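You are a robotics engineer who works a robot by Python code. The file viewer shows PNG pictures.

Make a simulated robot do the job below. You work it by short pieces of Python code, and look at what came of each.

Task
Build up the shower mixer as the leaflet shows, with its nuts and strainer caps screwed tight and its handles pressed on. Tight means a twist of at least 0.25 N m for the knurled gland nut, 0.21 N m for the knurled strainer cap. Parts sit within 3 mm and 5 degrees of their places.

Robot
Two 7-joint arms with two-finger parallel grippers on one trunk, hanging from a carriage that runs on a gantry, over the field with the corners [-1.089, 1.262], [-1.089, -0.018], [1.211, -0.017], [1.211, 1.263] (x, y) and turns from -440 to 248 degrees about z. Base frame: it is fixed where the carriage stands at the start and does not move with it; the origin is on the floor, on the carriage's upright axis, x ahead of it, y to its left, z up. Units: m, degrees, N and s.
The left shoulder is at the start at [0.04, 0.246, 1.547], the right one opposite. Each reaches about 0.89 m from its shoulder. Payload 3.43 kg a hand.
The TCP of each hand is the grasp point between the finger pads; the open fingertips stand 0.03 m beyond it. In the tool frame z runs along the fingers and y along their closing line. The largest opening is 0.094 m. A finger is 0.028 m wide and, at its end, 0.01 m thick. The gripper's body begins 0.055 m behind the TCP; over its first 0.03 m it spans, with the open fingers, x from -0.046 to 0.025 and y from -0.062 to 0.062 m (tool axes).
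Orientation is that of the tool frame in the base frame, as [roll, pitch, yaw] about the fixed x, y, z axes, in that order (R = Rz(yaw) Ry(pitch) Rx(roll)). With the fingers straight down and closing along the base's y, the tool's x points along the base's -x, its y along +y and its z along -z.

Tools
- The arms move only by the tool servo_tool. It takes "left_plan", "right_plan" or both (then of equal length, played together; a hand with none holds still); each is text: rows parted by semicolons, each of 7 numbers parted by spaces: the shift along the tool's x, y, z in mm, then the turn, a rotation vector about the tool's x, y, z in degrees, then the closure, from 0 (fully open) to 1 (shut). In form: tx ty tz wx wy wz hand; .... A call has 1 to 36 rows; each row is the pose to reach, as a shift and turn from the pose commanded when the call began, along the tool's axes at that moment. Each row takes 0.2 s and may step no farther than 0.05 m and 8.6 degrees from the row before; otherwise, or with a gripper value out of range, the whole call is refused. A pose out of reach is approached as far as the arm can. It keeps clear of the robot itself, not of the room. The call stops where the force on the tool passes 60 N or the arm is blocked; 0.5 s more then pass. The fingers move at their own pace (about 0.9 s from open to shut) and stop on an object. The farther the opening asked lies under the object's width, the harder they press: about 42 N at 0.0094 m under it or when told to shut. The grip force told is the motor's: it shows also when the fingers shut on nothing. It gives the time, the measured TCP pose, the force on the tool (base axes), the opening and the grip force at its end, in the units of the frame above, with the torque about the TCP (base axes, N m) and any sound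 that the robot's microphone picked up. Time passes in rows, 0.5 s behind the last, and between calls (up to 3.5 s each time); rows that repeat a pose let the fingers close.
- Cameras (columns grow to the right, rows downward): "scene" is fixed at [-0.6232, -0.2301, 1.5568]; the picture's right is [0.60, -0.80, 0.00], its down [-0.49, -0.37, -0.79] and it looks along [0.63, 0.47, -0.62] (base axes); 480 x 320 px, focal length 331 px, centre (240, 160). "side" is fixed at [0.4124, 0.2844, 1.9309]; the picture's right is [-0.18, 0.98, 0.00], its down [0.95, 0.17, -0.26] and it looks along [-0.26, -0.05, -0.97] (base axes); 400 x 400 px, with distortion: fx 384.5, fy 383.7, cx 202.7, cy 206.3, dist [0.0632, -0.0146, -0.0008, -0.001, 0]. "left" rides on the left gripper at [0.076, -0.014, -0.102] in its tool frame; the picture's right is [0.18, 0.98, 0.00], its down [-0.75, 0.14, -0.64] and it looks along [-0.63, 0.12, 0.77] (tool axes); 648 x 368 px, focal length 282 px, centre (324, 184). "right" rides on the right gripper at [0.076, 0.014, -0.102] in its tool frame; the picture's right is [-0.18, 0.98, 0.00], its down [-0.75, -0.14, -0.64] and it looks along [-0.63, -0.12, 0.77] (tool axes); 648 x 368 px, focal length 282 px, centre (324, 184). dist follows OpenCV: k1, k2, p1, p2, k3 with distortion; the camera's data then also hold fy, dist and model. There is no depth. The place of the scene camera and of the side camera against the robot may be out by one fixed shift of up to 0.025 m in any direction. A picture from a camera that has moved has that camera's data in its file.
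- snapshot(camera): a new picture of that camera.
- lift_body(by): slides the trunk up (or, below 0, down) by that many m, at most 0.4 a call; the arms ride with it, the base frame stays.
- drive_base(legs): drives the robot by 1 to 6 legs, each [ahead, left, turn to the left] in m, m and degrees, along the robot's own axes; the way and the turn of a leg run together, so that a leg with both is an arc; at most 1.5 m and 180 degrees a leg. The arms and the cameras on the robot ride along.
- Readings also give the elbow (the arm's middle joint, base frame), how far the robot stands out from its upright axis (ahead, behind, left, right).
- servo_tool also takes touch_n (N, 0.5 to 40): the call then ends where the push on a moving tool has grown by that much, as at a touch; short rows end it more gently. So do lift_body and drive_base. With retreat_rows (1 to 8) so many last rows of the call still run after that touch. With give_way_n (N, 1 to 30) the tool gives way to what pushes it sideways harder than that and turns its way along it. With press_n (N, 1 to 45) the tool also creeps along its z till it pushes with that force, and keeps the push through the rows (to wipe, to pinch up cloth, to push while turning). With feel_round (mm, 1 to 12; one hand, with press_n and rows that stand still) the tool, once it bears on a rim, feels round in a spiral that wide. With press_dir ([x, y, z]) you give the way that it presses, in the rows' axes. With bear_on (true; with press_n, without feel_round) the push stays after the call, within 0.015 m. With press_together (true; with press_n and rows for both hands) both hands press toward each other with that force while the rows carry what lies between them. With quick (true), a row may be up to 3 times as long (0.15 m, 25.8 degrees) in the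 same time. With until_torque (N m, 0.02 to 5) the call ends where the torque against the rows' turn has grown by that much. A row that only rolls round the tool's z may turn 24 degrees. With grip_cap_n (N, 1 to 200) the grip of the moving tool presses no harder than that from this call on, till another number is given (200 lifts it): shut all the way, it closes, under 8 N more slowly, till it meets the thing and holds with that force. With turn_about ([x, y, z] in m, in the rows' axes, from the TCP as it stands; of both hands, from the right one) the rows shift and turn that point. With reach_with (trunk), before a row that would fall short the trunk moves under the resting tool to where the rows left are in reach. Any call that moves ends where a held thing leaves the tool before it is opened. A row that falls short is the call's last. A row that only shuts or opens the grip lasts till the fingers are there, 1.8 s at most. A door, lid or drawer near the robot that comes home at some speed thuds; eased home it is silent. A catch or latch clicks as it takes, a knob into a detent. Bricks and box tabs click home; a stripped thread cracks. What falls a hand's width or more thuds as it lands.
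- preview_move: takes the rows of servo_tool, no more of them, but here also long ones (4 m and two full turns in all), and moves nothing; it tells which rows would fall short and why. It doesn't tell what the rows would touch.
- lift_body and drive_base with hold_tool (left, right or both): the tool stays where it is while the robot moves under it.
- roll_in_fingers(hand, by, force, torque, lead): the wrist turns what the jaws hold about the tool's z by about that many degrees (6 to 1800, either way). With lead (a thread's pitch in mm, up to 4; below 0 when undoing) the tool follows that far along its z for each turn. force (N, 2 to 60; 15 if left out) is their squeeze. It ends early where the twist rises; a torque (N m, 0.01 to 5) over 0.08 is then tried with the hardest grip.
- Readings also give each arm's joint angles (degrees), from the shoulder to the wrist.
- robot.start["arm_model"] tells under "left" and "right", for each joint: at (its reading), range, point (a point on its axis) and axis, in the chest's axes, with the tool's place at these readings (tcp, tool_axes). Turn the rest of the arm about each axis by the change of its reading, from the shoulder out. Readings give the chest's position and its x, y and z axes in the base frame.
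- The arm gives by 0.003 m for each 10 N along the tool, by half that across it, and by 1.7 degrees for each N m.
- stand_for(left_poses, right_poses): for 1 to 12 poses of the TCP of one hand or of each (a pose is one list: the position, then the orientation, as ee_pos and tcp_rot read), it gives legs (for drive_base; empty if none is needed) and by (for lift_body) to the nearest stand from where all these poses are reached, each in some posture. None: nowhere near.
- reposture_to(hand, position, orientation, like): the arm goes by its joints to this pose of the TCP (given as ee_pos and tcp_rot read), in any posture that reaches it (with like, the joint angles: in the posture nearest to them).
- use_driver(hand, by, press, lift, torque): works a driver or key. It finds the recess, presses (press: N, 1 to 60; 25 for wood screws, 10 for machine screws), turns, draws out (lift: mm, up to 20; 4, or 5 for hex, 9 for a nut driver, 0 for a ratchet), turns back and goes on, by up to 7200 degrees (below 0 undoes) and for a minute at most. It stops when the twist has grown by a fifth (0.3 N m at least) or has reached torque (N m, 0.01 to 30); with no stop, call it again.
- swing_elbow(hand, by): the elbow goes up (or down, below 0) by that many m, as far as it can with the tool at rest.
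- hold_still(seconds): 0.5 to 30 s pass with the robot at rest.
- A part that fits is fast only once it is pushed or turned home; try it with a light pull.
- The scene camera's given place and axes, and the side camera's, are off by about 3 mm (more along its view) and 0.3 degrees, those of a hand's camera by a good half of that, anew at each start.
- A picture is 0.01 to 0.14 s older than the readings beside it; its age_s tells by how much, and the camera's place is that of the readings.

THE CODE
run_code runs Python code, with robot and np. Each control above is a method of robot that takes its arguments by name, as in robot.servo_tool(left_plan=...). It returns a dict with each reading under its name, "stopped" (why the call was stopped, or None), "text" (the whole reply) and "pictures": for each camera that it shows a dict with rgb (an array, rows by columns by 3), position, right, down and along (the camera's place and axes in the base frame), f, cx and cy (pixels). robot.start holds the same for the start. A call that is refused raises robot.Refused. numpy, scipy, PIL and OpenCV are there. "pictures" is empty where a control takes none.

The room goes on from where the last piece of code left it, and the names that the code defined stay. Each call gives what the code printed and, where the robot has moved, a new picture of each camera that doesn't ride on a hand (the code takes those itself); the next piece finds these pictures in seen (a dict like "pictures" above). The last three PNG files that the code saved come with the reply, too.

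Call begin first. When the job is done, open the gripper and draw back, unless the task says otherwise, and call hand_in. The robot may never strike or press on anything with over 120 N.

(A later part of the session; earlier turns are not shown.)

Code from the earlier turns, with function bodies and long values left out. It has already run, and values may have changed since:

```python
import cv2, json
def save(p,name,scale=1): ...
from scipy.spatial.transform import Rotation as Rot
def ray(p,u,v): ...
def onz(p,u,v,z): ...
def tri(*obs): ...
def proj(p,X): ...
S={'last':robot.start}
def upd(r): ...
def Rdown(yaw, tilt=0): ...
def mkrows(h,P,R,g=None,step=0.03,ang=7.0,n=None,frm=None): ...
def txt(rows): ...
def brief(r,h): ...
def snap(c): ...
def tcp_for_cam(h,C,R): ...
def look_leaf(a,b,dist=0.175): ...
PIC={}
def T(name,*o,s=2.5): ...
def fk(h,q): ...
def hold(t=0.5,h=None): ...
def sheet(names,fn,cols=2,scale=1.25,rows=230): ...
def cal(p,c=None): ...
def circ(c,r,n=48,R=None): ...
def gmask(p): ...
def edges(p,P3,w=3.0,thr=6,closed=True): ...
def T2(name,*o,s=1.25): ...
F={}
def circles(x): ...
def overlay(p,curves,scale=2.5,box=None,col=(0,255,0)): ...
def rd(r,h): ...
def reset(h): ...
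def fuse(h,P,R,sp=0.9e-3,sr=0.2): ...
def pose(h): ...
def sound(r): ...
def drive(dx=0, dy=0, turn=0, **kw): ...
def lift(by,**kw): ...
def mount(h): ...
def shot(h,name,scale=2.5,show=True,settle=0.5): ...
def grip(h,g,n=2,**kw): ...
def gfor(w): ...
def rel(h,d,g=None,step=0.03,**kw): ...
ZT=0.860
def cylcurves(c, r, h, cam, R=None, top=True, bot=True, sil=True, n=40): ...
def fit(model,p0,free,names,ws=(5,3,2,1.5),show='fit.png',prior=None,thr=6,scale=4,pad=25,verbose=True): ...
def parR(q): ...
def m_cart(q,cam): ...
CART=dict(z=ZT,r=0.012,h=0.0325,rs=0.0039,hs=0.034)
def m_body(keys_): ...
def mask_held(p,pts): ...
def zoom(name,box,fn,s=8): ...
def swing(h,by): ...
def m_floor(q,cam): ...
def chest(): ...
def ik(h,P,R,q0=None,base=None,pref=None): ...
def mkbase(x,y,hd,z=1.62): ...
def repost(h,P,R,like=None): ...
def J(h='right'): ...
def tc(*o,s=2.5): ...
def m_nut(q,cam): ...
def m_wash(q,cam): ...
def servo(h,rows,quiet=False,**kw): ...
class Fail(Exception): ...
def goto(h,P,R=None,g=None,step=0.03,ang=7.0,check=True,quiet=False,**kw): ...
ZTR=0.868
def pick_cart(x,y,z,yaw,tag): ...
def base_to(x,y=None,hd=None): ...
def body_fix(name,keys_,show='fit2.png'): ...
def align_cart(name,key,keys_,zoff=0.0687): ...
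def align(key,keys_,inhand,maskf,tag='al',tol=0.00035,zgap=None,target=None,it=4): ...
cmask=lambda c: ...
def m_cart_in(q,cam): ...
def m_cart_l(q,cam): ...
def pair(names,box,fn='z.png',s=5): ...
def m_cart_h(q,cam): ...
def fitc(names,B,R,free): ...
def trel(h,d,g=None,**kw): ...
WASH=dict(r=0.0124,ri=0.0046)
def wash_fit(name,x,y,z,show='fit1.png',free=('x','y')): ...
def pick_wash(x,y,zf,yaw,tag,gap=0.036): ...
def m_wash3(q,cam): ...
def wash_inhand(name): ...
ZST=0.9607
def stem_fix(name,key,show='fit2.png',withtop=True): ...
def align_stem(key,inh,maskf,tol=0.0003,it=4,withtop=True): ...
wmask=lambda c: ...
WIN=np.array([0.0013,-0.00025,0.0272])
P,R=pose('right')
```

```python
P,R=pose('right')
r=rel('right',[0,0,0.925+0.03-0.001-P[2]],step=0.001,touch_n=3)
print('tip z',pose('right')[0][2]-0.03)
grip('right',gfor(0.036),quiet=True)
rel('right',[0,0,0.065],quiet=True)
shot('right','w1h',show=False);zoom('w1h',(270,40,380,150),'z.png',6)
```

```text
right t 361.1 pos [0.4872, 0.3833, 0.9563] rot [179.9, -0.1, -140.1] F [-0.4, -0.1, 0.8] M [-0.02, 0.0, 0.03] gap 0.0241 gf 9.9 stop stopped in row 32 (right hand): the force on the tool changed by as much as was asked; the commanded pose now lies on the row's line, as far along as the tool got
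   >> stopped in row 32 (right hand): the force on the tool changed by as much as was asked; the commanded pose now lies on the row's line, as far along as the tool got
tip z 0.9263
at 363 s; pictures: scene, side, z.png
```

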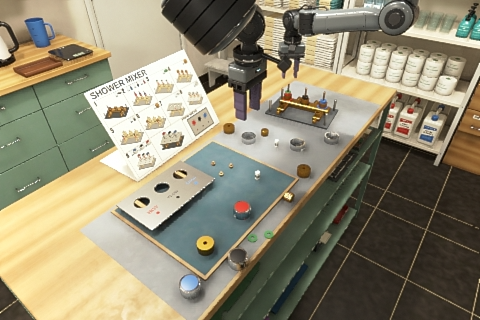

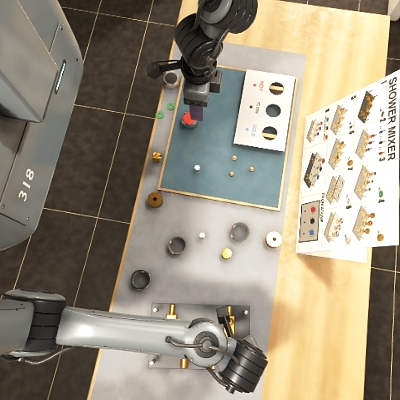

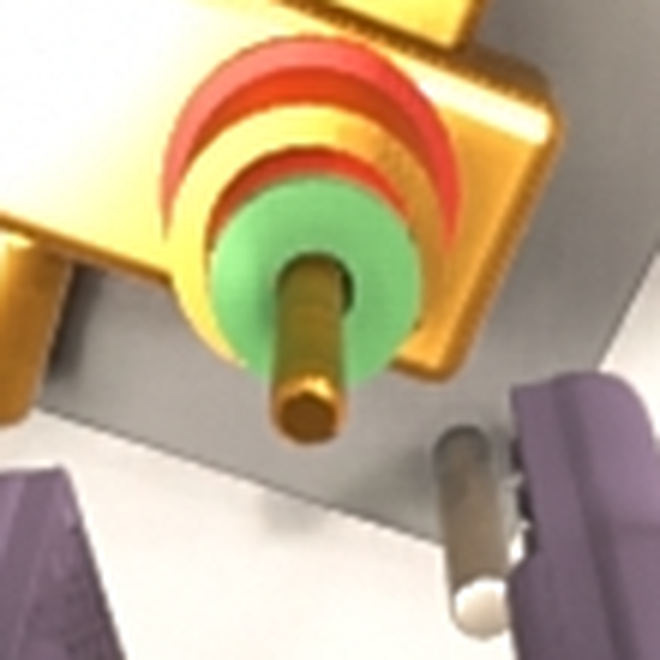

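```python
goto('right',[0.44,0.25,1.03],Rdown(90,0),quiet=True);J()
base_to(-0.33,0.0)
goto('right',[-0.15,0.085,0.96],Rdown(100),g=gfor(0.04));J()
shot('right','w2')
p=cal(PIC['w2'])
def ortho(name,x0,x1,y0,y1,z,res=0.0002):
    p=cal(PIC[name]);X,Y=np.meshgrid(np.arange(x0,x1,res),np.arange(y1,y0,-res))
    uv=proj(p,np.stack([X,Y,0*X+z],-1)).astype(np.float32)-0.5
    im=cv2.remap(p['rgb'],uv[...,0],uv[...,1],cv2.INTER_CUBIC)
    for xx in np.arange(np.ceil(x0*50)/50,x1,0.02):
        u=int((xx-x0)/res);cv2.line(im,(u,0),(u,10),(255,0,0),1);cv2.putText(im,'%.2f'%xx,(u-18,24),0,0.45,(255,0,0),1)
    for yy in np.arange(np.ceil(y0*50)/50,y1,0.02):
        v=int((y1-yy)/res);cv2.line(im,(0,v),(10,v),(255,0,0),1);cv2.putText(im,'%.2f'%yy,(12,v+4),0,0.45,(255,0,0),1)
    return im
save(ortho('w2',-0.24,-0.08,0.03,0.13,0.863),'z.png')
```

```text
[-28.3, 5.7, -12.0, 109.7, 4.7, -80.7, 8.4]
base [-0.3156, -0.0011, 90.7] None [-0.5979, 0.2043, 1.1605] [-0.1219, 0.2501, 1.0298]
right t 370.7 pos [-0.1489, 0.0871, 0.96] rot [179.9, -0.1, -79.9] F [-0.1, 0.8, 0.0] M [0.02, -0.01, 0.01] gap 0.0402 gf 0.1 stop None
[-42.2, 16.9, -28.0, 104.2, 13.5, -59.2, 10.6]
at 371 s; pictures: scene, side, w2.png, z.png
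```

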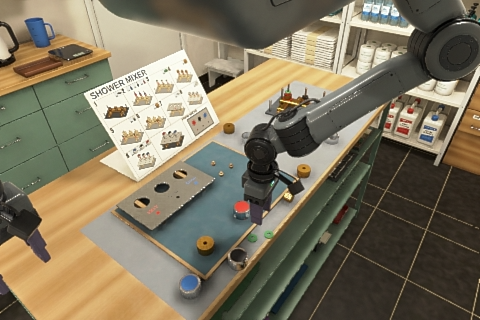

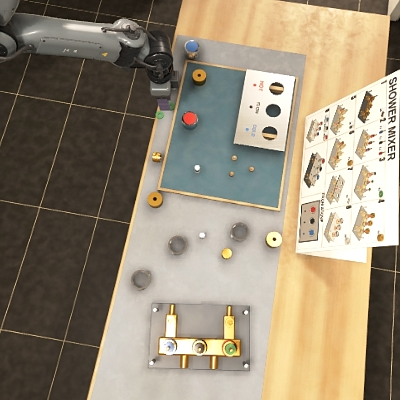

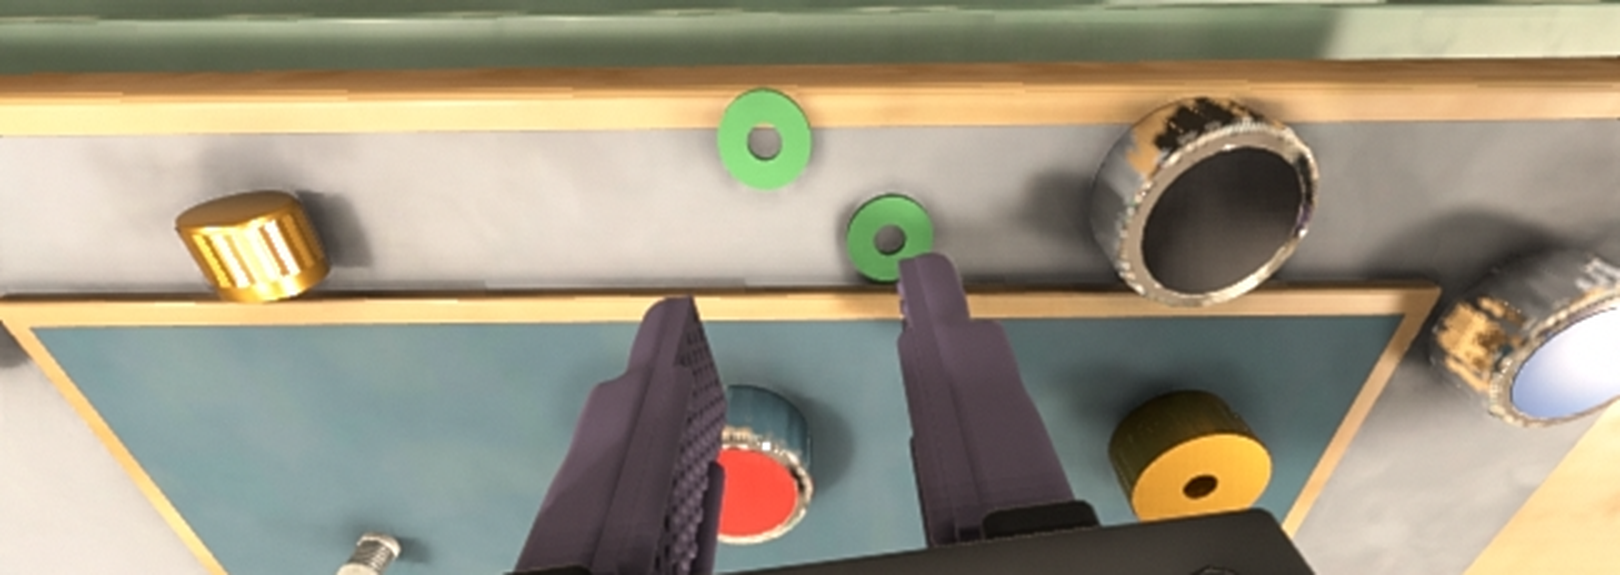

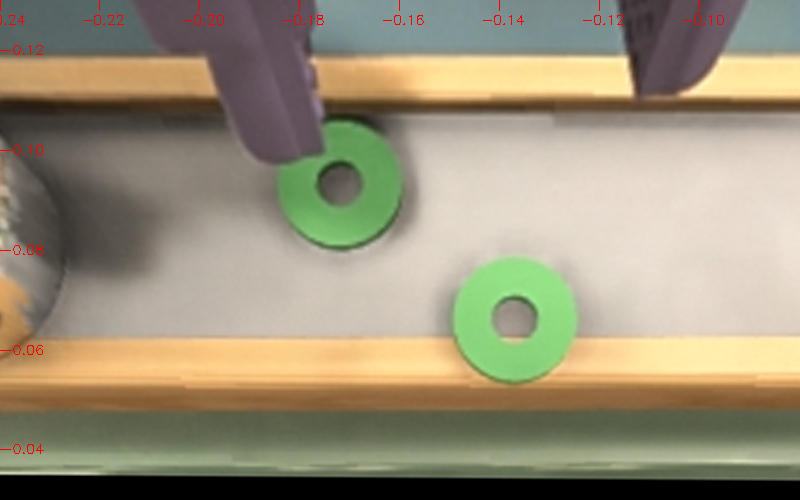

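```python
pick_wash(-0.137,0.0665,ZT,100,'w3')
WIN=wash_inhand('w3e')
```

```text
off [ 1.3212 -0.9277] 0.11856302982911034 57
off [ 0.8825 -0.4468] 0.16085291921996958 56
off [-0.5731 -0.0986] 0.11929661997756899 52
right t 378.6 pos [-0.1365, 0.0638, 0.8906] rot [-179.8, 0.0, -79.9] F [0.2, 0.3, 0.5] M [0.02, 0.03, -0.02] gap 0.0364 gf 0.1 stop stopped in row 8 (right hand): the force on the tool changed by as much as was asked; the commanded pose now lies on the row's line, as far along as the tool got
   >> stopped in row 8 (right hand): the force on the tool changed by as much as was asked; the commanded pose now lies on the row's line, as far along as the tool got
floor 0.8605999999999999
right t 380.8 pos [-0.1357, 0.064, 0.8905] rot [-179.8, 0.0, -79.9] F [0.3, 0.0, 0.6] M [0.02, 0.0, 0.0] gap 0.0236 gf 9.6 stop None
right t 382.1 pos [-0.1369, 0.0649, 0.8985] rot [-179.8, 0.0, -79.9] F [0.0, -0.4, -0.4] M [0.03, -0.04, 0.03] gap 0.0236 gf 10.0 stop None
right t 384.6 pos [-0.1369, 0.065, 0.8983] rot [-179.8, 0.0, -79.9] F [-0.6, 0.4, 1.1] M [0.0, -0.02, 0.0] gap 0.0236 gf 10.4 stop None
washer in hand [-0.4996 -0.3344 27.2005] 0.13208893913109387 45
at 385 s; pictures: scene, side, z.png, fit1.png
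```

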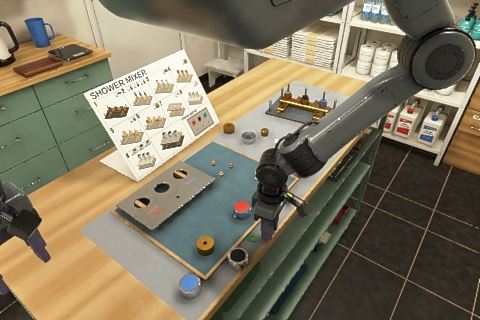

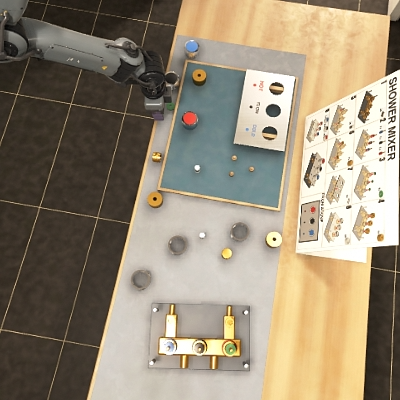

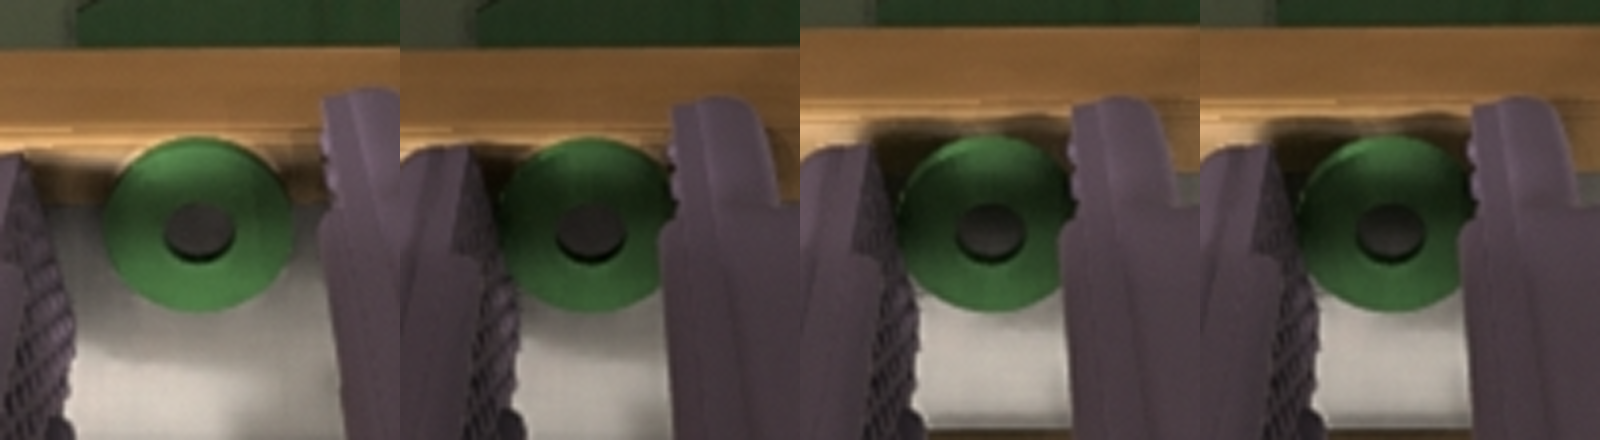

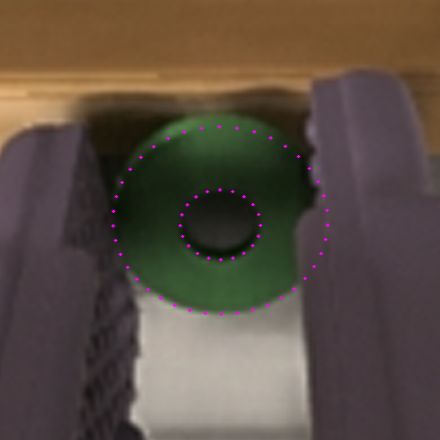

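```python
def wash_to(key,yaw,WIN,bx=0.25):
    P,R=pose('right');rel('right',[0,0.01,0.04],quiet=True)
    goto('right',[P[0]+0.03,0.28,1.025],Rdown(yaw),quiet=True,step=0.025)
    base_to(bx,0.0)
    goto('right',[*F[key][:2],ZST+0.03+0.03],Rdown(yaw),quiet=True);J()
    shot('right','wf',show=False);wash_inhand('wf')
    align_stem(key,WIN,wmask,it=2)
    P,R=pose('right');rel('right',[0,0,ZST+0.03+0.003-P[2]],step=0.008,quiet=True)
    align_stem(key,WIN,wmask,withtop=False)
    zoom('al',(280,70,370,170),'z.png',6)
wash_to('bm',50,WIN)
```

```text
right t 388.8 pos [-0.1058, 0.2809, 1.0243] rot [179.8, 0.1, -129.9] F [-0.5, -0.3, 0.9] M [-0.03, 0.01, 0.02] gap 0.0109 gf 0.0 stop stopped in row 10 (right hand): the held thing left the tool; the commanded pose is now the measured one
   >> heard: thud
   >> stopped in row 10 (right hand): the held thing left the tool; the commanded pose is now the measured one
base [0.246, -0.0027, 90.4] None [-0.0365, 0.2055, 1.1593] [0.4551, 0.2792, 1.025]
[-19.4, -2.7, 0.8, 101.9, 14.5, -82.1, 24.6]
washer in hand [-0.  -0.  27.2] 0.0 2
stem 0.4971019937987864 0.307749785939393 0.27 75
need [-1.6608  0.3618]
stem 0.4972789798176713 0.3080412722677814 0.22 75
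need [-0.1577  0.1912]
stem 0.49700607258750523 0.30704556832271884 0.29 31
need [-0.2618 -0.6249]
stem 0.496435413907677 0.3067897727767188 0.24 31
need [-0.6057 -0.3422]
stem 0.4969250941655512 0.30729165330000563 0.35 33
need [0.1373 0.2957]
stem 0.4973683888377214 0.3078175924265164 0.43 26
need [0.4064 0.6294]
at 400 s; pictures: scene, side, fit1.png, fit2.png, z.png
```

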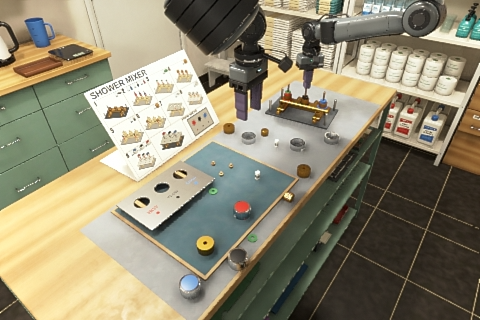

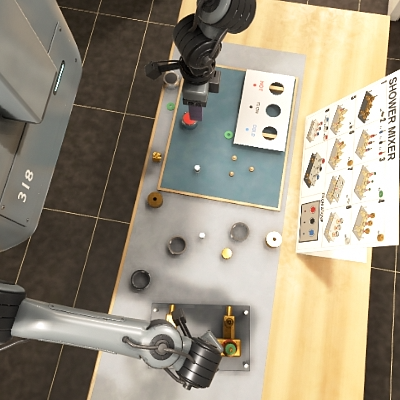

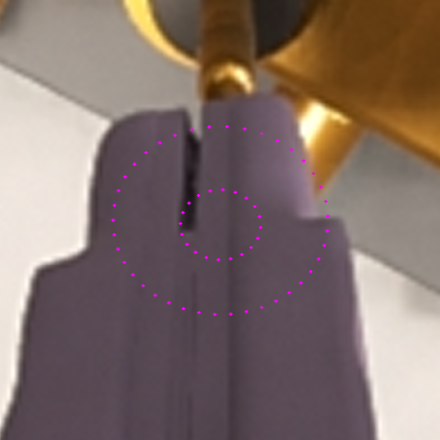

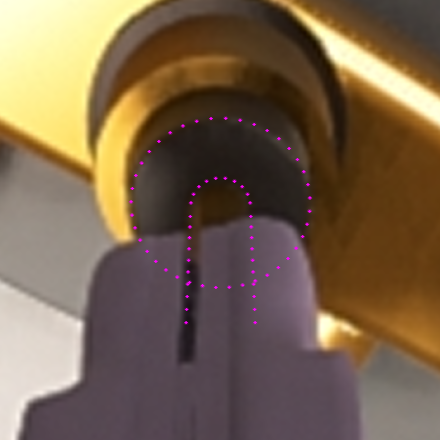

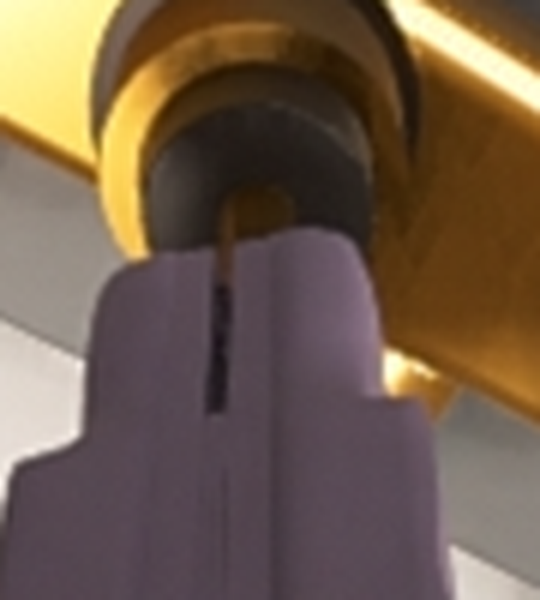

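```python
_servo=servo
def servo(h,rows,quiet=False,**kw):
    r=_servo(h,rows,quiet=quiet,**kw)
    if r['stopped'] and 'left the tool' in r['stopped']: raise Fail('lost it')
    return r
rel('right',[0,0,0.04],quiet=True)
goto('right',[0.46,0.29,1.03],Rdown(70),g=gfor(0.04),quiet=True);J()
X=onz(seen['side'],229,134,0.871)+[-0.007,0.013,0];print(X)
base_to(-0.33,0.0)
goto('right',[X[0],X[1]-0.01,0.98],Rdown(70),quiet=True);J()
shot('right','w4');
```

```text
[-22.1, 2.4, -8.1, 105.3, 9.5, -83.3, 18.8]
[-0.1104  0.2836  0.871 ]
base [-0.3298, 0.005, 89.6] None [-0.6084, 0.2168, 1.1592] [-0.1088, 0.2946, 1.0301]
[-23.5, 0.4, -6.5, 97.8, 8.0, -74.2, 17.9]
at 406 s; pictures: scene, side, w4.png
```

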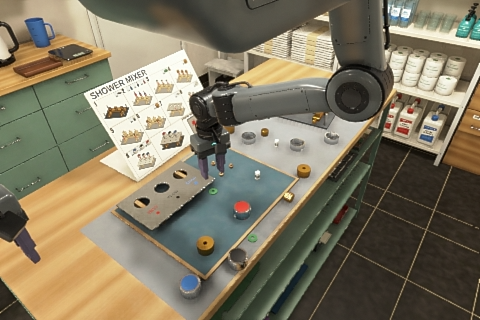

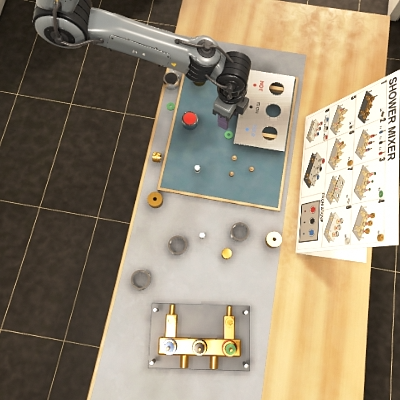

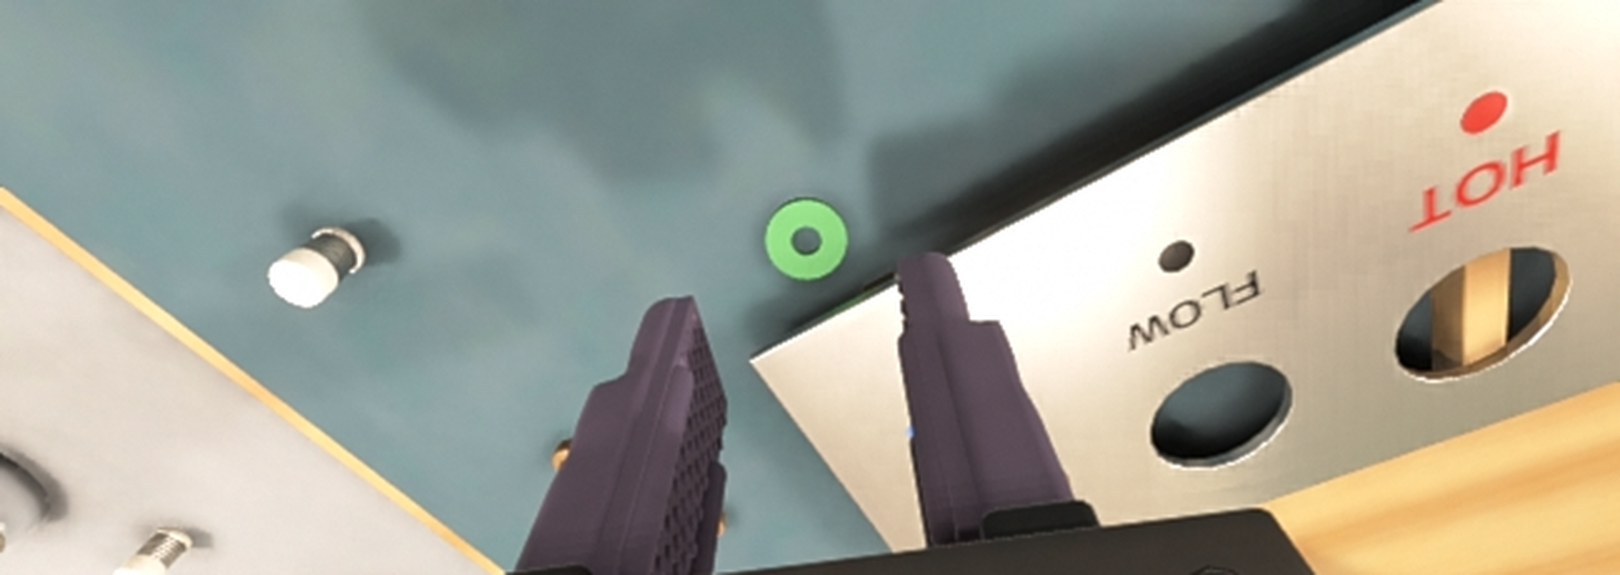

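```python
X=onz(cal(PIC['w4']),806/2.5,240/2.5,0.871);q=wash_fit('w4',*X);print(q)
PC={}
PC['fr']=tc(('w4',751,357),('g1',1351,464))
PC['fl']=tc(('h1',1434,187),('r1',637,147),('r0',598,41),('r4',638,215))
PC['bl']=tc(('r1',160,238),('r4',147,306))
PC['br']=onz(cal(PIC['w0']),1090/2.5,376/2.5,PC['fl'][2]);print(PC['br'])
```

```text
{'r': 0.0123, 'ri': 0.0046, 'x': np.float64(-0.10621543010034781), 'y': np.float64(0.28358577400333546), 'z': np.float64(0.871), '_med': 0.10760052808292873, '_n': 62}
[-0.0745  0.3017  0.8872] [0.6, 0.6]
[-0.3245  0.3019  0.8869] [0.3, 1.3, 0.5, 1.0]
[-0.3294  0.4356  0.9003] [1.1, 1.1]
[-0.0744  0.4516  0.8869]
at 406 s; pictures: fit1.png
```

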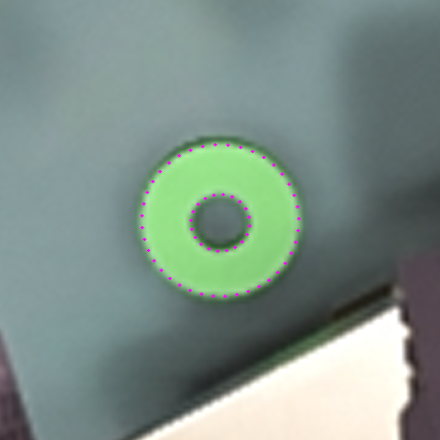

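```python
def slow(h,P,R=None,v=0.005,w=1.2,quiet=True,**kw):
    R=pose(h)[1] if R is None else R
    P=np.asarray(P,float)
    while True:
        P0,R0=pose(h);d=P-P0;rv=(R0.inv()*R).as_rotvec(degrees=True)
        n=int(np.ceil(max(np.linalg.norm(d)/v,np.linalg.norm(rv)/w,1)))
        if n<=35: return goto(h,P,R,step=v,ang=w,quiet=quiet,**kw)
        f=34/n;r=goto(h,P0+d*f,R0*Rot.from_rotvec(rv*f,degrees=True),step=v,ang=w,quiet=quiet,**kw)
        if r['stopped']: return r
def pick_wash(x,y,zf,yaw,tag,gap=0.036,off=(0,0)):
    off=np.array(off,float)
    goto('right',[x+off[0],y+off[1],zf+0.03+0.03],Rdown(yaw),g=gfor(gap),step=0.015,quiet=True);grip('right',gfor(gap),quiet=True)
    for i in range(4):
        shot('right',tag+'a',show=False);q=wash_fit(tag+'a',x,y,zf+0.003,free=('x','y'));x,y=q['x'],q['y']
        d=np.array([x,y])+off-pose('right')[0][:2];print('off',d*1000,q['_med'],q['_n'])
        if np.linalg.norm(d)>0.005: raise Fail('off')
        if i==0:
            rel('right',[*d,0],quiet=True);r=goto('right',[x+off[0],y+off[1],zf+0.03+0.005],Rdown(yaw),quiet=True,step=0.004,touch_n=4)
            if r['stopped']: raise Fail('hit')
        elif np.linalg.norm(d)>0.0006: rel('right',[*d,0],quiet=True)
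        else: break
    r=rel('right',[0,0,-0.009],step=0.001,touch_n=3,quiet=True)
    if not r['stopped']: raise Fail('no floor')
    print('floor',pose('right')[0][2]-0.03)
    rel('right',[0,0,-0.0012]);hold(0.5);print(S['last']['right_mean force'])
    shot('right',tag+'b',show=False)
    grip('right',1.0,grip_cap_n=18)
    shot('right',tag+'c',show=False)
    rel('right',[0,0,0.009],step=0.002)
    shot('right',tag+'d',show=False)
    pair([tag+k for k in 'bcd'],(275,80,375,190),s=4)
pick_wash(q['x'],q['y'],ZTR,90,'w5',off=(0,-0.002))
WIN=wash_inhand('w5d')
P,R=pose('right');slow('right',P+[0,-0.002,0.027])
shot('right','w5e',show=False);wash_inhand('w5e');brief(S['last'],'right')
```

```text
off [-0.3587  0.3144] 0.08315366170215396 62
off [-1.085  -1.1892] 0.14379018692523765 59
off [0.4592 0.1112] 0.11646425844583232 61
right t 415.9 pos [-0.1062, 0.2817, 0.898] rot [180.0, 0.1, -90.2] F [0.0, -0.2, -0.1] M [0.01, 0.0, 0.06] gap 0.0365 gf 0.0 stop stopped in row 8 (right hand): the force on the tool changed by as much as was asked; the commanded pose now lies on the row's line, as far along as the tool got
   >> stopped in row 8 (right hand): the force on the tool changed by as much as was asked; the commanded pose now lies on the row's line, as far along as the tool got
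floor 0.868
right t 416.3 pos [-0.1061, 0.2817, 0.8978] rot [180.0, 0.1, -90.2] F [1.3, -2.6, 4.8] M [-0.12, 0.08, 0.06] gap 0.0365 gf 0.1 stop None
[0.27, -1.29, 3.81]
right t 418.9 pos [-0.1044, 0.2821, 0.8987] rot [-179.8, 0.0, -90.2] F [0.4, 0.8, 3.5] M [0.0, 0.03, 0.02] gap 0.0233 gf 18.0 stop None
right t 420.8 pos [-0.1065, 0.2813, 0.9062] rot [-179.8, -0.1, -90.2] F [0.2, 0.0, 0.3] M [0.01, -0.02, -0.02] gap 0.0233 gf 18.0 stop None
washer in hand [ 1.836  -1.4819 27.202 ] 0.10958164516936256 10
washer in hand [-0.2094  0.2951 27.1993] 0.3286034757288902 18
right t 423.2 pos [-0.1053, 0.2785, 0.932] rot [-179.8, -0.1, -90.2] F [0.1, -0.3, 0.7] M [-0.01, 0.0, -0.01] gap 0.0233 gf 18.2 stop None
at 423 s; pictures: scene, side, z.png, fit1.png
```

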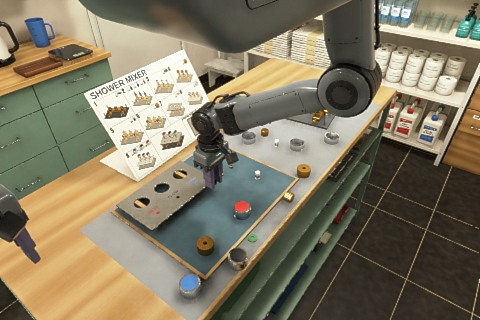

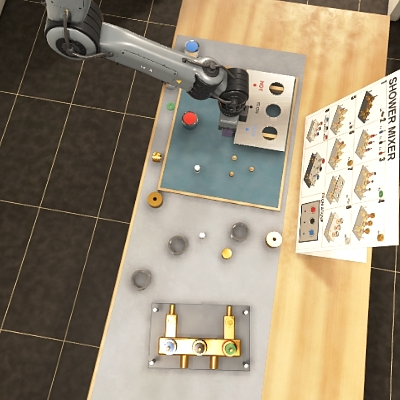

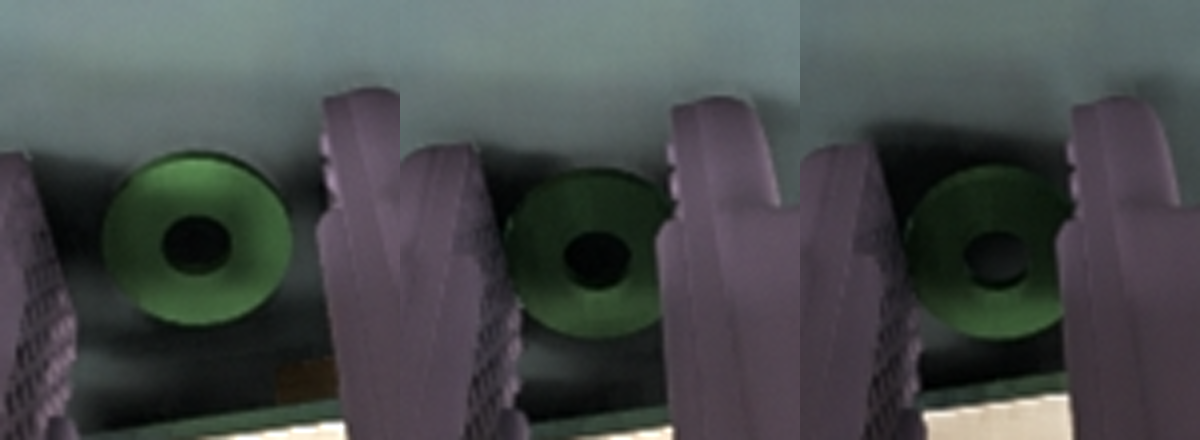

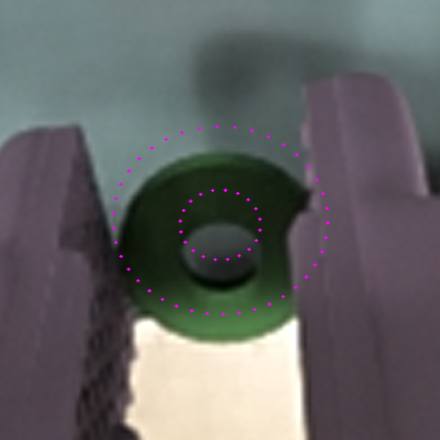

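```python
def m_washT(q,cam,P,R):
    Rw=R*Rot.from_euler('x',180,degrees=True)*Rot.from_rotvec([q.get('ax',0),q.get('ay',0),0])
    c=P+R.apply([q['x'],q['y'],q['z']])
    top=circ(c,0.0123,40,Rw);hole=circ(c,0.0046,24,Rw);n=Rw.apply([0,0,1])
    v=cam-c;v-=n*(v@n);v/=np.linalg.norm(v)
    near=((top-c)@v)>0.004;top[near]-=n*0.003           # outline: the near side shows its lower edge
    far=((hole-c)@v)<-0.001;hole[far]-=n*0.003          # aperture: the far side shows its lower edge
    return [(top,True),(hole,True)]
def wash_inhand(name,x0=0.0,tilt=True):
    P,R=PIC[name]['tcp']
    q=fit(lambda q,cam:m_washT(q,cam,P,R),dict(x=x0,y=-0.0003,z=0.0272,ay=0),['x','y']+(['ay'] if tilt else []),[name],ws=(4,3,2,1.5),show='fit1.png',verbose=False,thr=3,prior={'ay':1.0})
    v=np.array([q['x'],q['y'],q['z']]);print(name,'washer in hand',v*1000,'tilt',round(np.degrees(q['ay']),1),round(q['_med'],2),q['_n']);return v
for n,x0 in(('w1e',0.001),('w1f',0.001),('w3e',0),('w5b',-0.002),('w5d',-0.004),('w5e',-0.004)): v=wash_inhand(n,x0)
```

```text
w1e washer in hand [ 1.2444 -0.2424 27.2   ] tilt -1.2 0.09 41
w1f washer in hand [ 1.3783 -0.1245 27.2   ] tilt -1.2 0.27 52
w3e washer in hand [-0.521  -0.3872 27.2   ] tilt -0.6 0.12 55
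w5b washer in hand [-2.4402  0.0467 27.2   ] tilt 0.1 0.08 58
w5d washer in hand [-4.6738 -0.3244 27.2   ] tilt 1.1 0.11 51
w5e washer in hand [-4.7113 -0.3185 27.2   ] tilt -1.2 0.24 53
at 423 s; pictures: fit1.png
```

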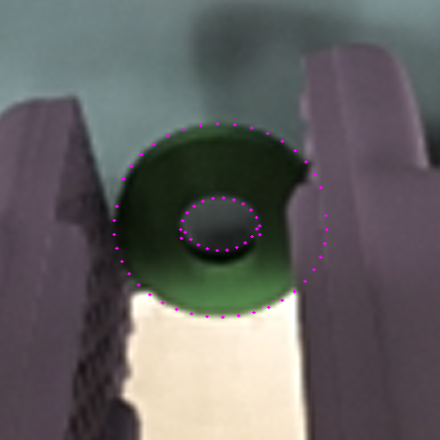

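```python
_drive=drive
def drive(*a,**k):
    r=_drive(*a,**k)
    if r['stopped']: raise Fail(r['stopped'])
    return r
WIN=v
def chk(tag='ck'):
    global WIN
    shot('right',tag,show=False);v=wash_inhand(tag,WIN[0]);print('gap',S['last']['right_finger_gap'])
    if np.linalg.norm(v-WIN)>0.0008 or S['last']['right_finger_gap']<0.02: raise Fail('slip')
slow('right',pose('right')[0]+[0,0,0.008])
drive(dx=0.10);chk()
drive(dx=0.33);chk()
slow('right',pose('right')[0]*[1,1,0]+[0,0,ZST+0.03+0.02]);chk();J()
```

```text
base [-0.2318, 0.0036, 89.3] None [-0.5089, 0.2171, 1.1584] [-0.0055, 0.2796, 0.9404]
ck washer in hand [-4.7447 -0.2609 27.2   ] tilt -0.5 0.21 54
gap 0.0233
base [0.0983, 0.0034, 89.3] None [-0.1788, 0.2171, 1.159] [0.3253, 0.2805, 0.9412]
ck washer in hand [-4.7721 -0.2688 27.2   ] tilt -1.0 0.22 53
gap 0.0233
ck washer in hand [-4.7817 -0.2711 27.2   ] tilt -1.3 0.26 50
gap 0.0233
[-23.9, 3.1, -5.3, 103.3, -2.8, -79.3, 8.6]
at 433 s; pictures: scene, side, fit1.png
```

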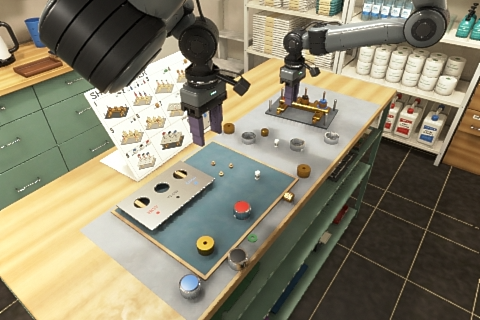

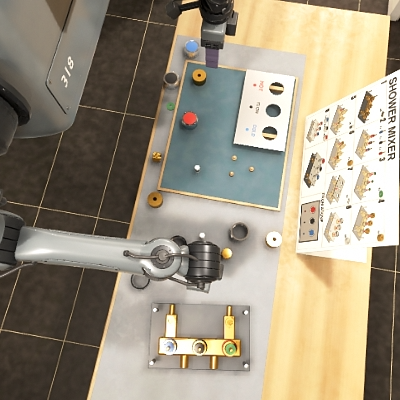

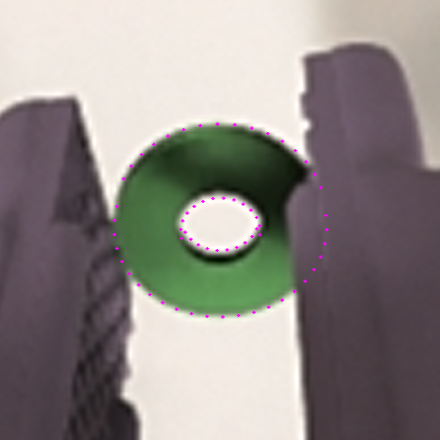

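```python
def wash_align(key):
    P,R=pose('right');drive(dx=F[key][0]-P[0]);chk()
    P,R=pose('right');slow('right',np.r_[(F[key]-R.apply(WIN))[:2],ZST+0.03+0.02]);chk()
    align_stem(key,WIN,wmask,it=2,withtop=False)
    P,R=pose('right');slow('right',P*[1,1,0]+[0,0,ZST+0.03+0.003],v=0.003)
    align_stem(key,WIN,wmask,withtop=False,tol=0.0004)
    zoom('al',(280,70,370,170),'z.png',6)
wash_align('bm')
```

```text
base [0.2709, 0.0057, 89.4] None [-0.0056, 0.2183, 1.1598] [0.4968, 0.2813, 1.0096]
ck washer in hand [-4.6385 -0.2754 27.2   ] tilt 0.2 0.21 51
gap 0.0233
ck washer in hand [-4.6919 -0.3042 27.2   ] tilt 0.6 0.33 54
gap 0.0233
stem 0.49768977119669994 0.30789967263565554 0.28 60
need [0.098  1.1484]
stem 0.49781186827794405 0.3079108172287985 0.27 63
need [-0.0899 -0.1965]
stem 0.4980123629430643 0.3075919793610959 0.37 46
need [-0.0516 -0.5165]
stem 0.49809044409914877 0.30718872919621465 0.32 46
need [-0.0275 -0.5619]
stem 0.4981225859603471 0.3077362536457813 0.21 43
need [0.25  0.627]
stem 0.49791315703948913 0.30771341314450695 0.29 44
need [-0.347   0.1044]
at 443 s; pictures: scene, side, fit1.png, fit2.png, z.png
```

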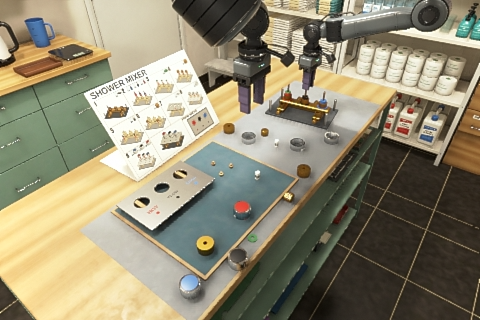

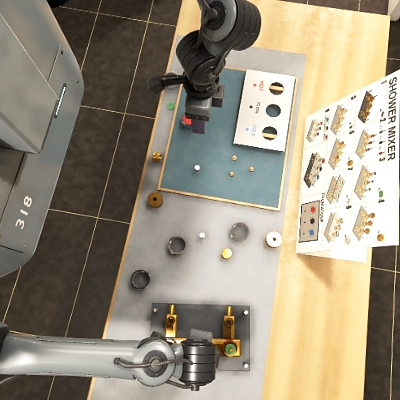

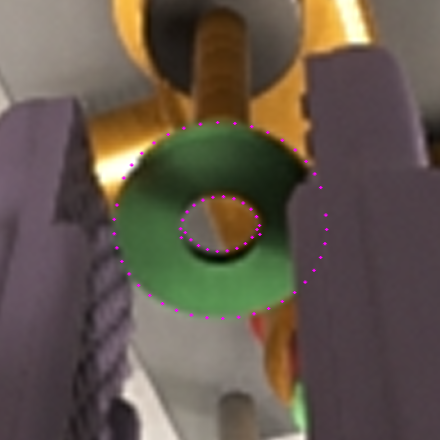

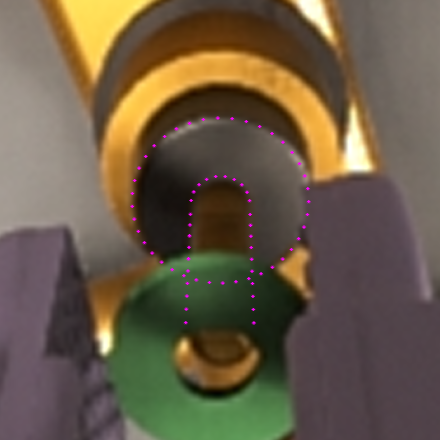

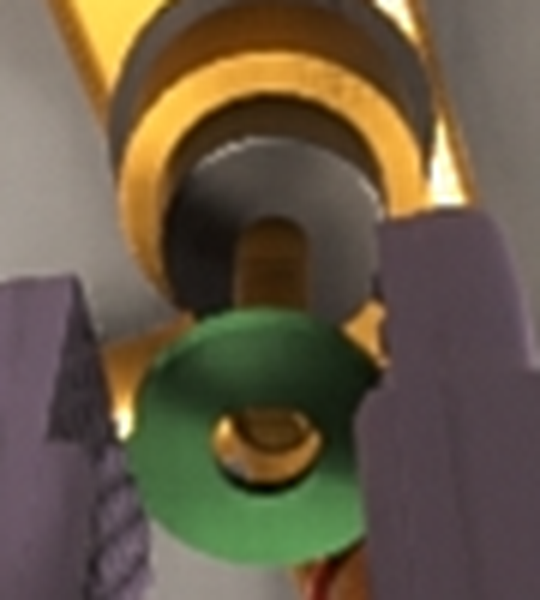

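```python
trel('right',[0,0.5,0],quiet=True)
r=rel('right',[0,0,-0.009],step=0.001,touch_n=2)
shot('right','w1g',show=False);zoom('w1g',(280,70,370,170),'z.png',6)
```

```text
right t 445.8 pos [0.4981, 0.303, 0.9841] rot [-179.8, -0.1, -90.3] F [0.9, 0.2, 0.1] M [0.02, 0.02, 0.03] gap 0.0233 gf 18.4 stop None
at 446 s; pictures: scene, side, z.png
```

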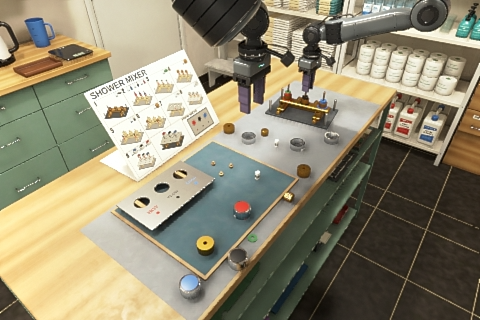

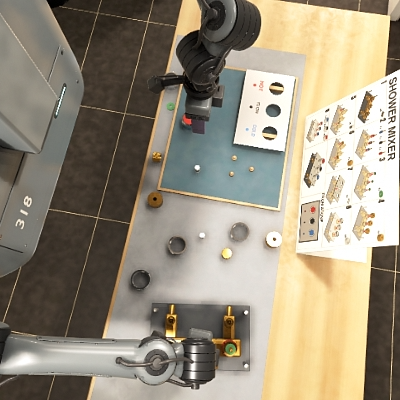

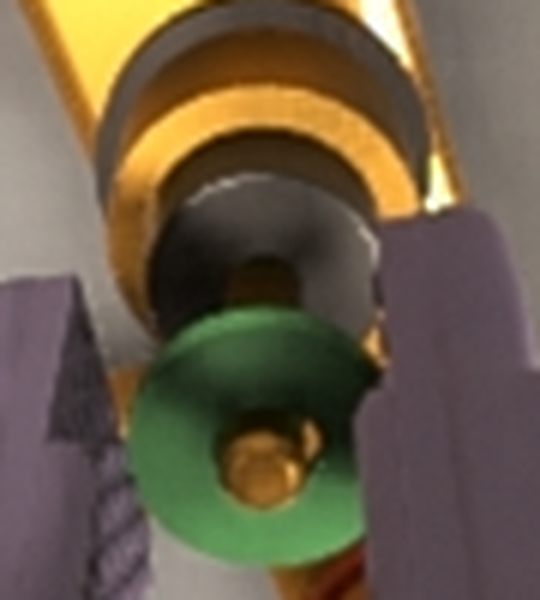

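```python
def wash_down(tag):
    P,R=pose('right')
    r=rel('right',[0,0,0.925+0.03-0.001-P[2]],step=0.001,touch_n=3,quiet=True)
    print('tip z',pose('right')[0][2]-0.03)
    grip('right',gfor(0.036),quiet=True)
    rel('right',[0,0,0.065],quiet=True)
    shot('right',tag,show=False);zoom(tag,(270,40,380,150),'z2.png',4)
wash_down('w5h')
goto('right',[0.47,0.2,1.03],Rdown(90),quiet=True)
base_to(-0.39,0.0)
goto('right',[-0.172,0.09,0.97],Rdown(90),quiet=True);J()
pick_wash(-0.172,0.0932,ZT,90,'w6',off=(0,-0.003))
WIN=wash_inhand('w6d',-0.003)
```

```text
right t 453.2 pos [0.4975, 0.3041, 0.9563] rot [-179.8, -0.1, -90.3] F [-0.2, -0.2, 0.2] M [-0.02, -0.01, 0.04] gap 0.0233 gf 18.1 stop stopped in row 31 (right hand): the force on the tool changed by as much as was asked; the commanded pose now lies on the row's line, as far along as the tool got
   >> stopped in row 31 (right hand): the force on the tool changed by as much as was asked; the commanded pose now lies on the row's line, as far along as the tool got
tip z 0.9263
base [-0.3875, 0.0061, 88.5] None [-0.663, 0.2242, 1.1589] [-0.1884, 0.1979, 1.0291]
[-47.9, 14.3, -15.7, 108.1, 4.9, -58.7, 15.5]
off [0.5522 0.6268] 0.14755492314924085 61
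off [-0.0834 -2.9415] 0.17129967027834037 55
off [-0.3186  0.641 ] 0.19787717824898265 62
off [ 0.2857 -0.2334] 0.2003381414228164 60
right t 471.5 pos [-0.1723, 0.0899, 0.8914] rot [179.8, -0.4, -89.7] F [0.4, 0.6, 0.5] M [0.0, 0.0, -0.04] gap 0.0356 gf 0.1 stop stopped in row 8 (right hand): the force on the tool changed by as much as was asked; the commanded pose now lies on the row's line, as far along as the tool got
   >> stopped in row 8 (right hand): the force on the tool changed by as much as was asked; the commanded pose now lies on the row's line, as far along as the tool got
floor 0.8613999999999999
right t 471.7 pos [-0.1722, 0.0899, 0.8914] rot [179.8, -0.4, -89.7] F [-3.2, -1.3, 5.3] M [0.03, -0.08, -0.01] gap 0.0354 gf 0.0 stop None
[-1.02, -1.08, 3.36]
right t 474.1 pos [-0.1709, 0.0885, 0.8905] rot [179.9, 0.0, -89.8] F [1.9, -0.5, 3.9] M [0.02, -0.01, 0.03] gap 0.0241 gf 15.3 stop None
right t 475.9 pos [-0.1722, 0.0889, 0.8982] rot [179.8, 0.0, -89.8] F [0.0, -0.2, 0.5] M [-0.02, 0.01, 0.01] gap 0.0241 gf 15.4 stop None
w6d washer in hand [-3.8716 -0.401  27.2   ] tilt 14.7 0.22 54
at 476 s; pictures: scene, side, z2.png, z.png, fit1.png
```

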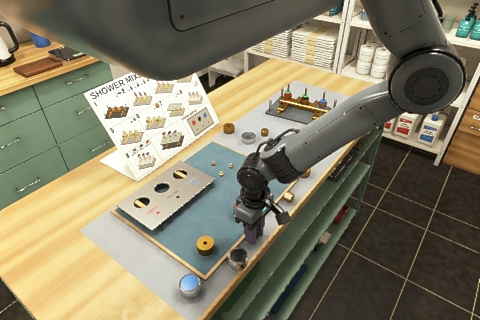

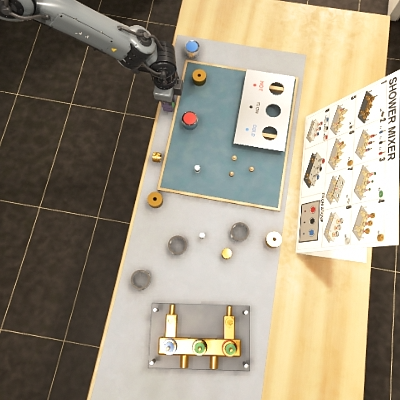

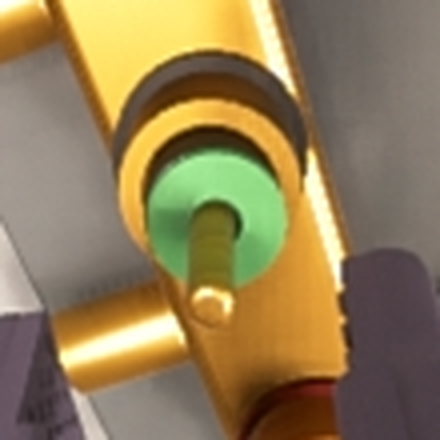

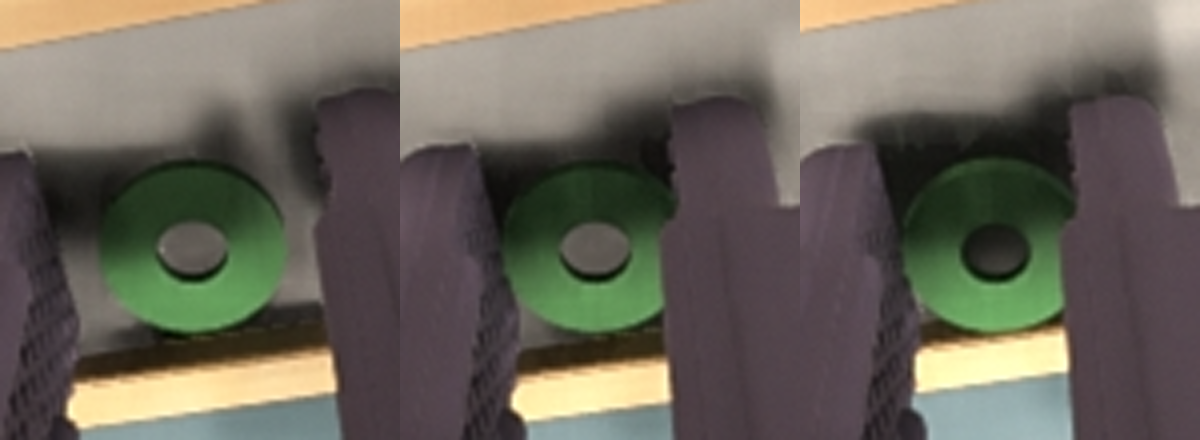

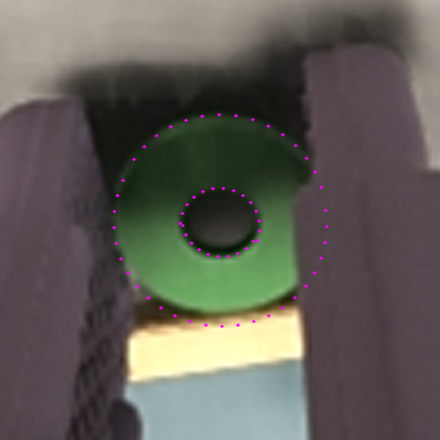

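```python
slow('right',pose('right')[0]*[1,1,0]+[0,0,0.942])
shot('right','w6e',show=False);WIN=wash_inhand('w6e',-0.0038)
slow('right',[-0.172,0.16,0.942]);chk()
slow('right',[-0.172,0.235,0.942]);chk()
drive(dx=0.2);chk()
drive(dx=0.32);chk()
slow('right',pose('right')[0]*[1,1,0]+[0,0,ZST+0.03+0.02]);chk();J()
wash_align('bc')
```

```text
w6e washer in hand [-3.6647 -0.3211 27.2   ] tilt -0.5 0.32 59
ck washer in hand [-3.648  -0.3009 27.2   ] tilt -0.4 0.26 57
gap 0.0241
ck washer in hand [-3.6555 -0.2047 27.2   ] tilt -0.4 0.3 57
gap 0.0241
base [-0.1938, 0.0073, 88.4] None [-0.4656, 0.2249, 1.1603] [0.0253, 0.2359, 0.9404]
ck washer in hand [-3.6289 -0.2402 27.2   ] tilt -0.3 0.29 57
gap 0.0241
base [0.126, 0.0039, 88.5] None [-0.1488, 0.2239, 1.1593] [0.3425, 0.2351, 0.9418]
ck washer in hand [-3.6487 -0.2356 27.2   ] tilt -1.1 0.25 52
gap 0.0241
ck washer in hand [-3.6798 -0.2949 27.2   ] tilt -1.4 0.34 51
gap 0.0241
[-30.4, 6.2, -8.1, 107.8, -6.3, -76.7, 14.5]
base [0.29, 0.0042, 88.5] None [0.0177, 0.2232, 1.1605] [0.5076, 0.2346, 1.0106]
ck washer in hand [-3.5576 -0.3267 27.2   ] tilt 0.9 0.23 55
gap 0.0241
ck washer in hand [-3.7017 -0.3349 27.2   ] tilt -0.5 0.2 53
gap 0.0241
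stem 0.508938475738212 0.23533349827568512 0.41 62
need [-1.1284  1.6267]
stem 0.5085542938182268 0.23549561185873713 0.42 61
need [-0.1334  0.337 ]
stem 0.5087916237052312 0.23365481537728092 0.48 46
need [ 0.0257 -1.804 ]
stem 0.508972618324969 0.23389117032105114 0.41 41
need [0.3646 0.1559]
at 504 s; pictures: scene, side, fit1.png, fit2.png, z.png
```

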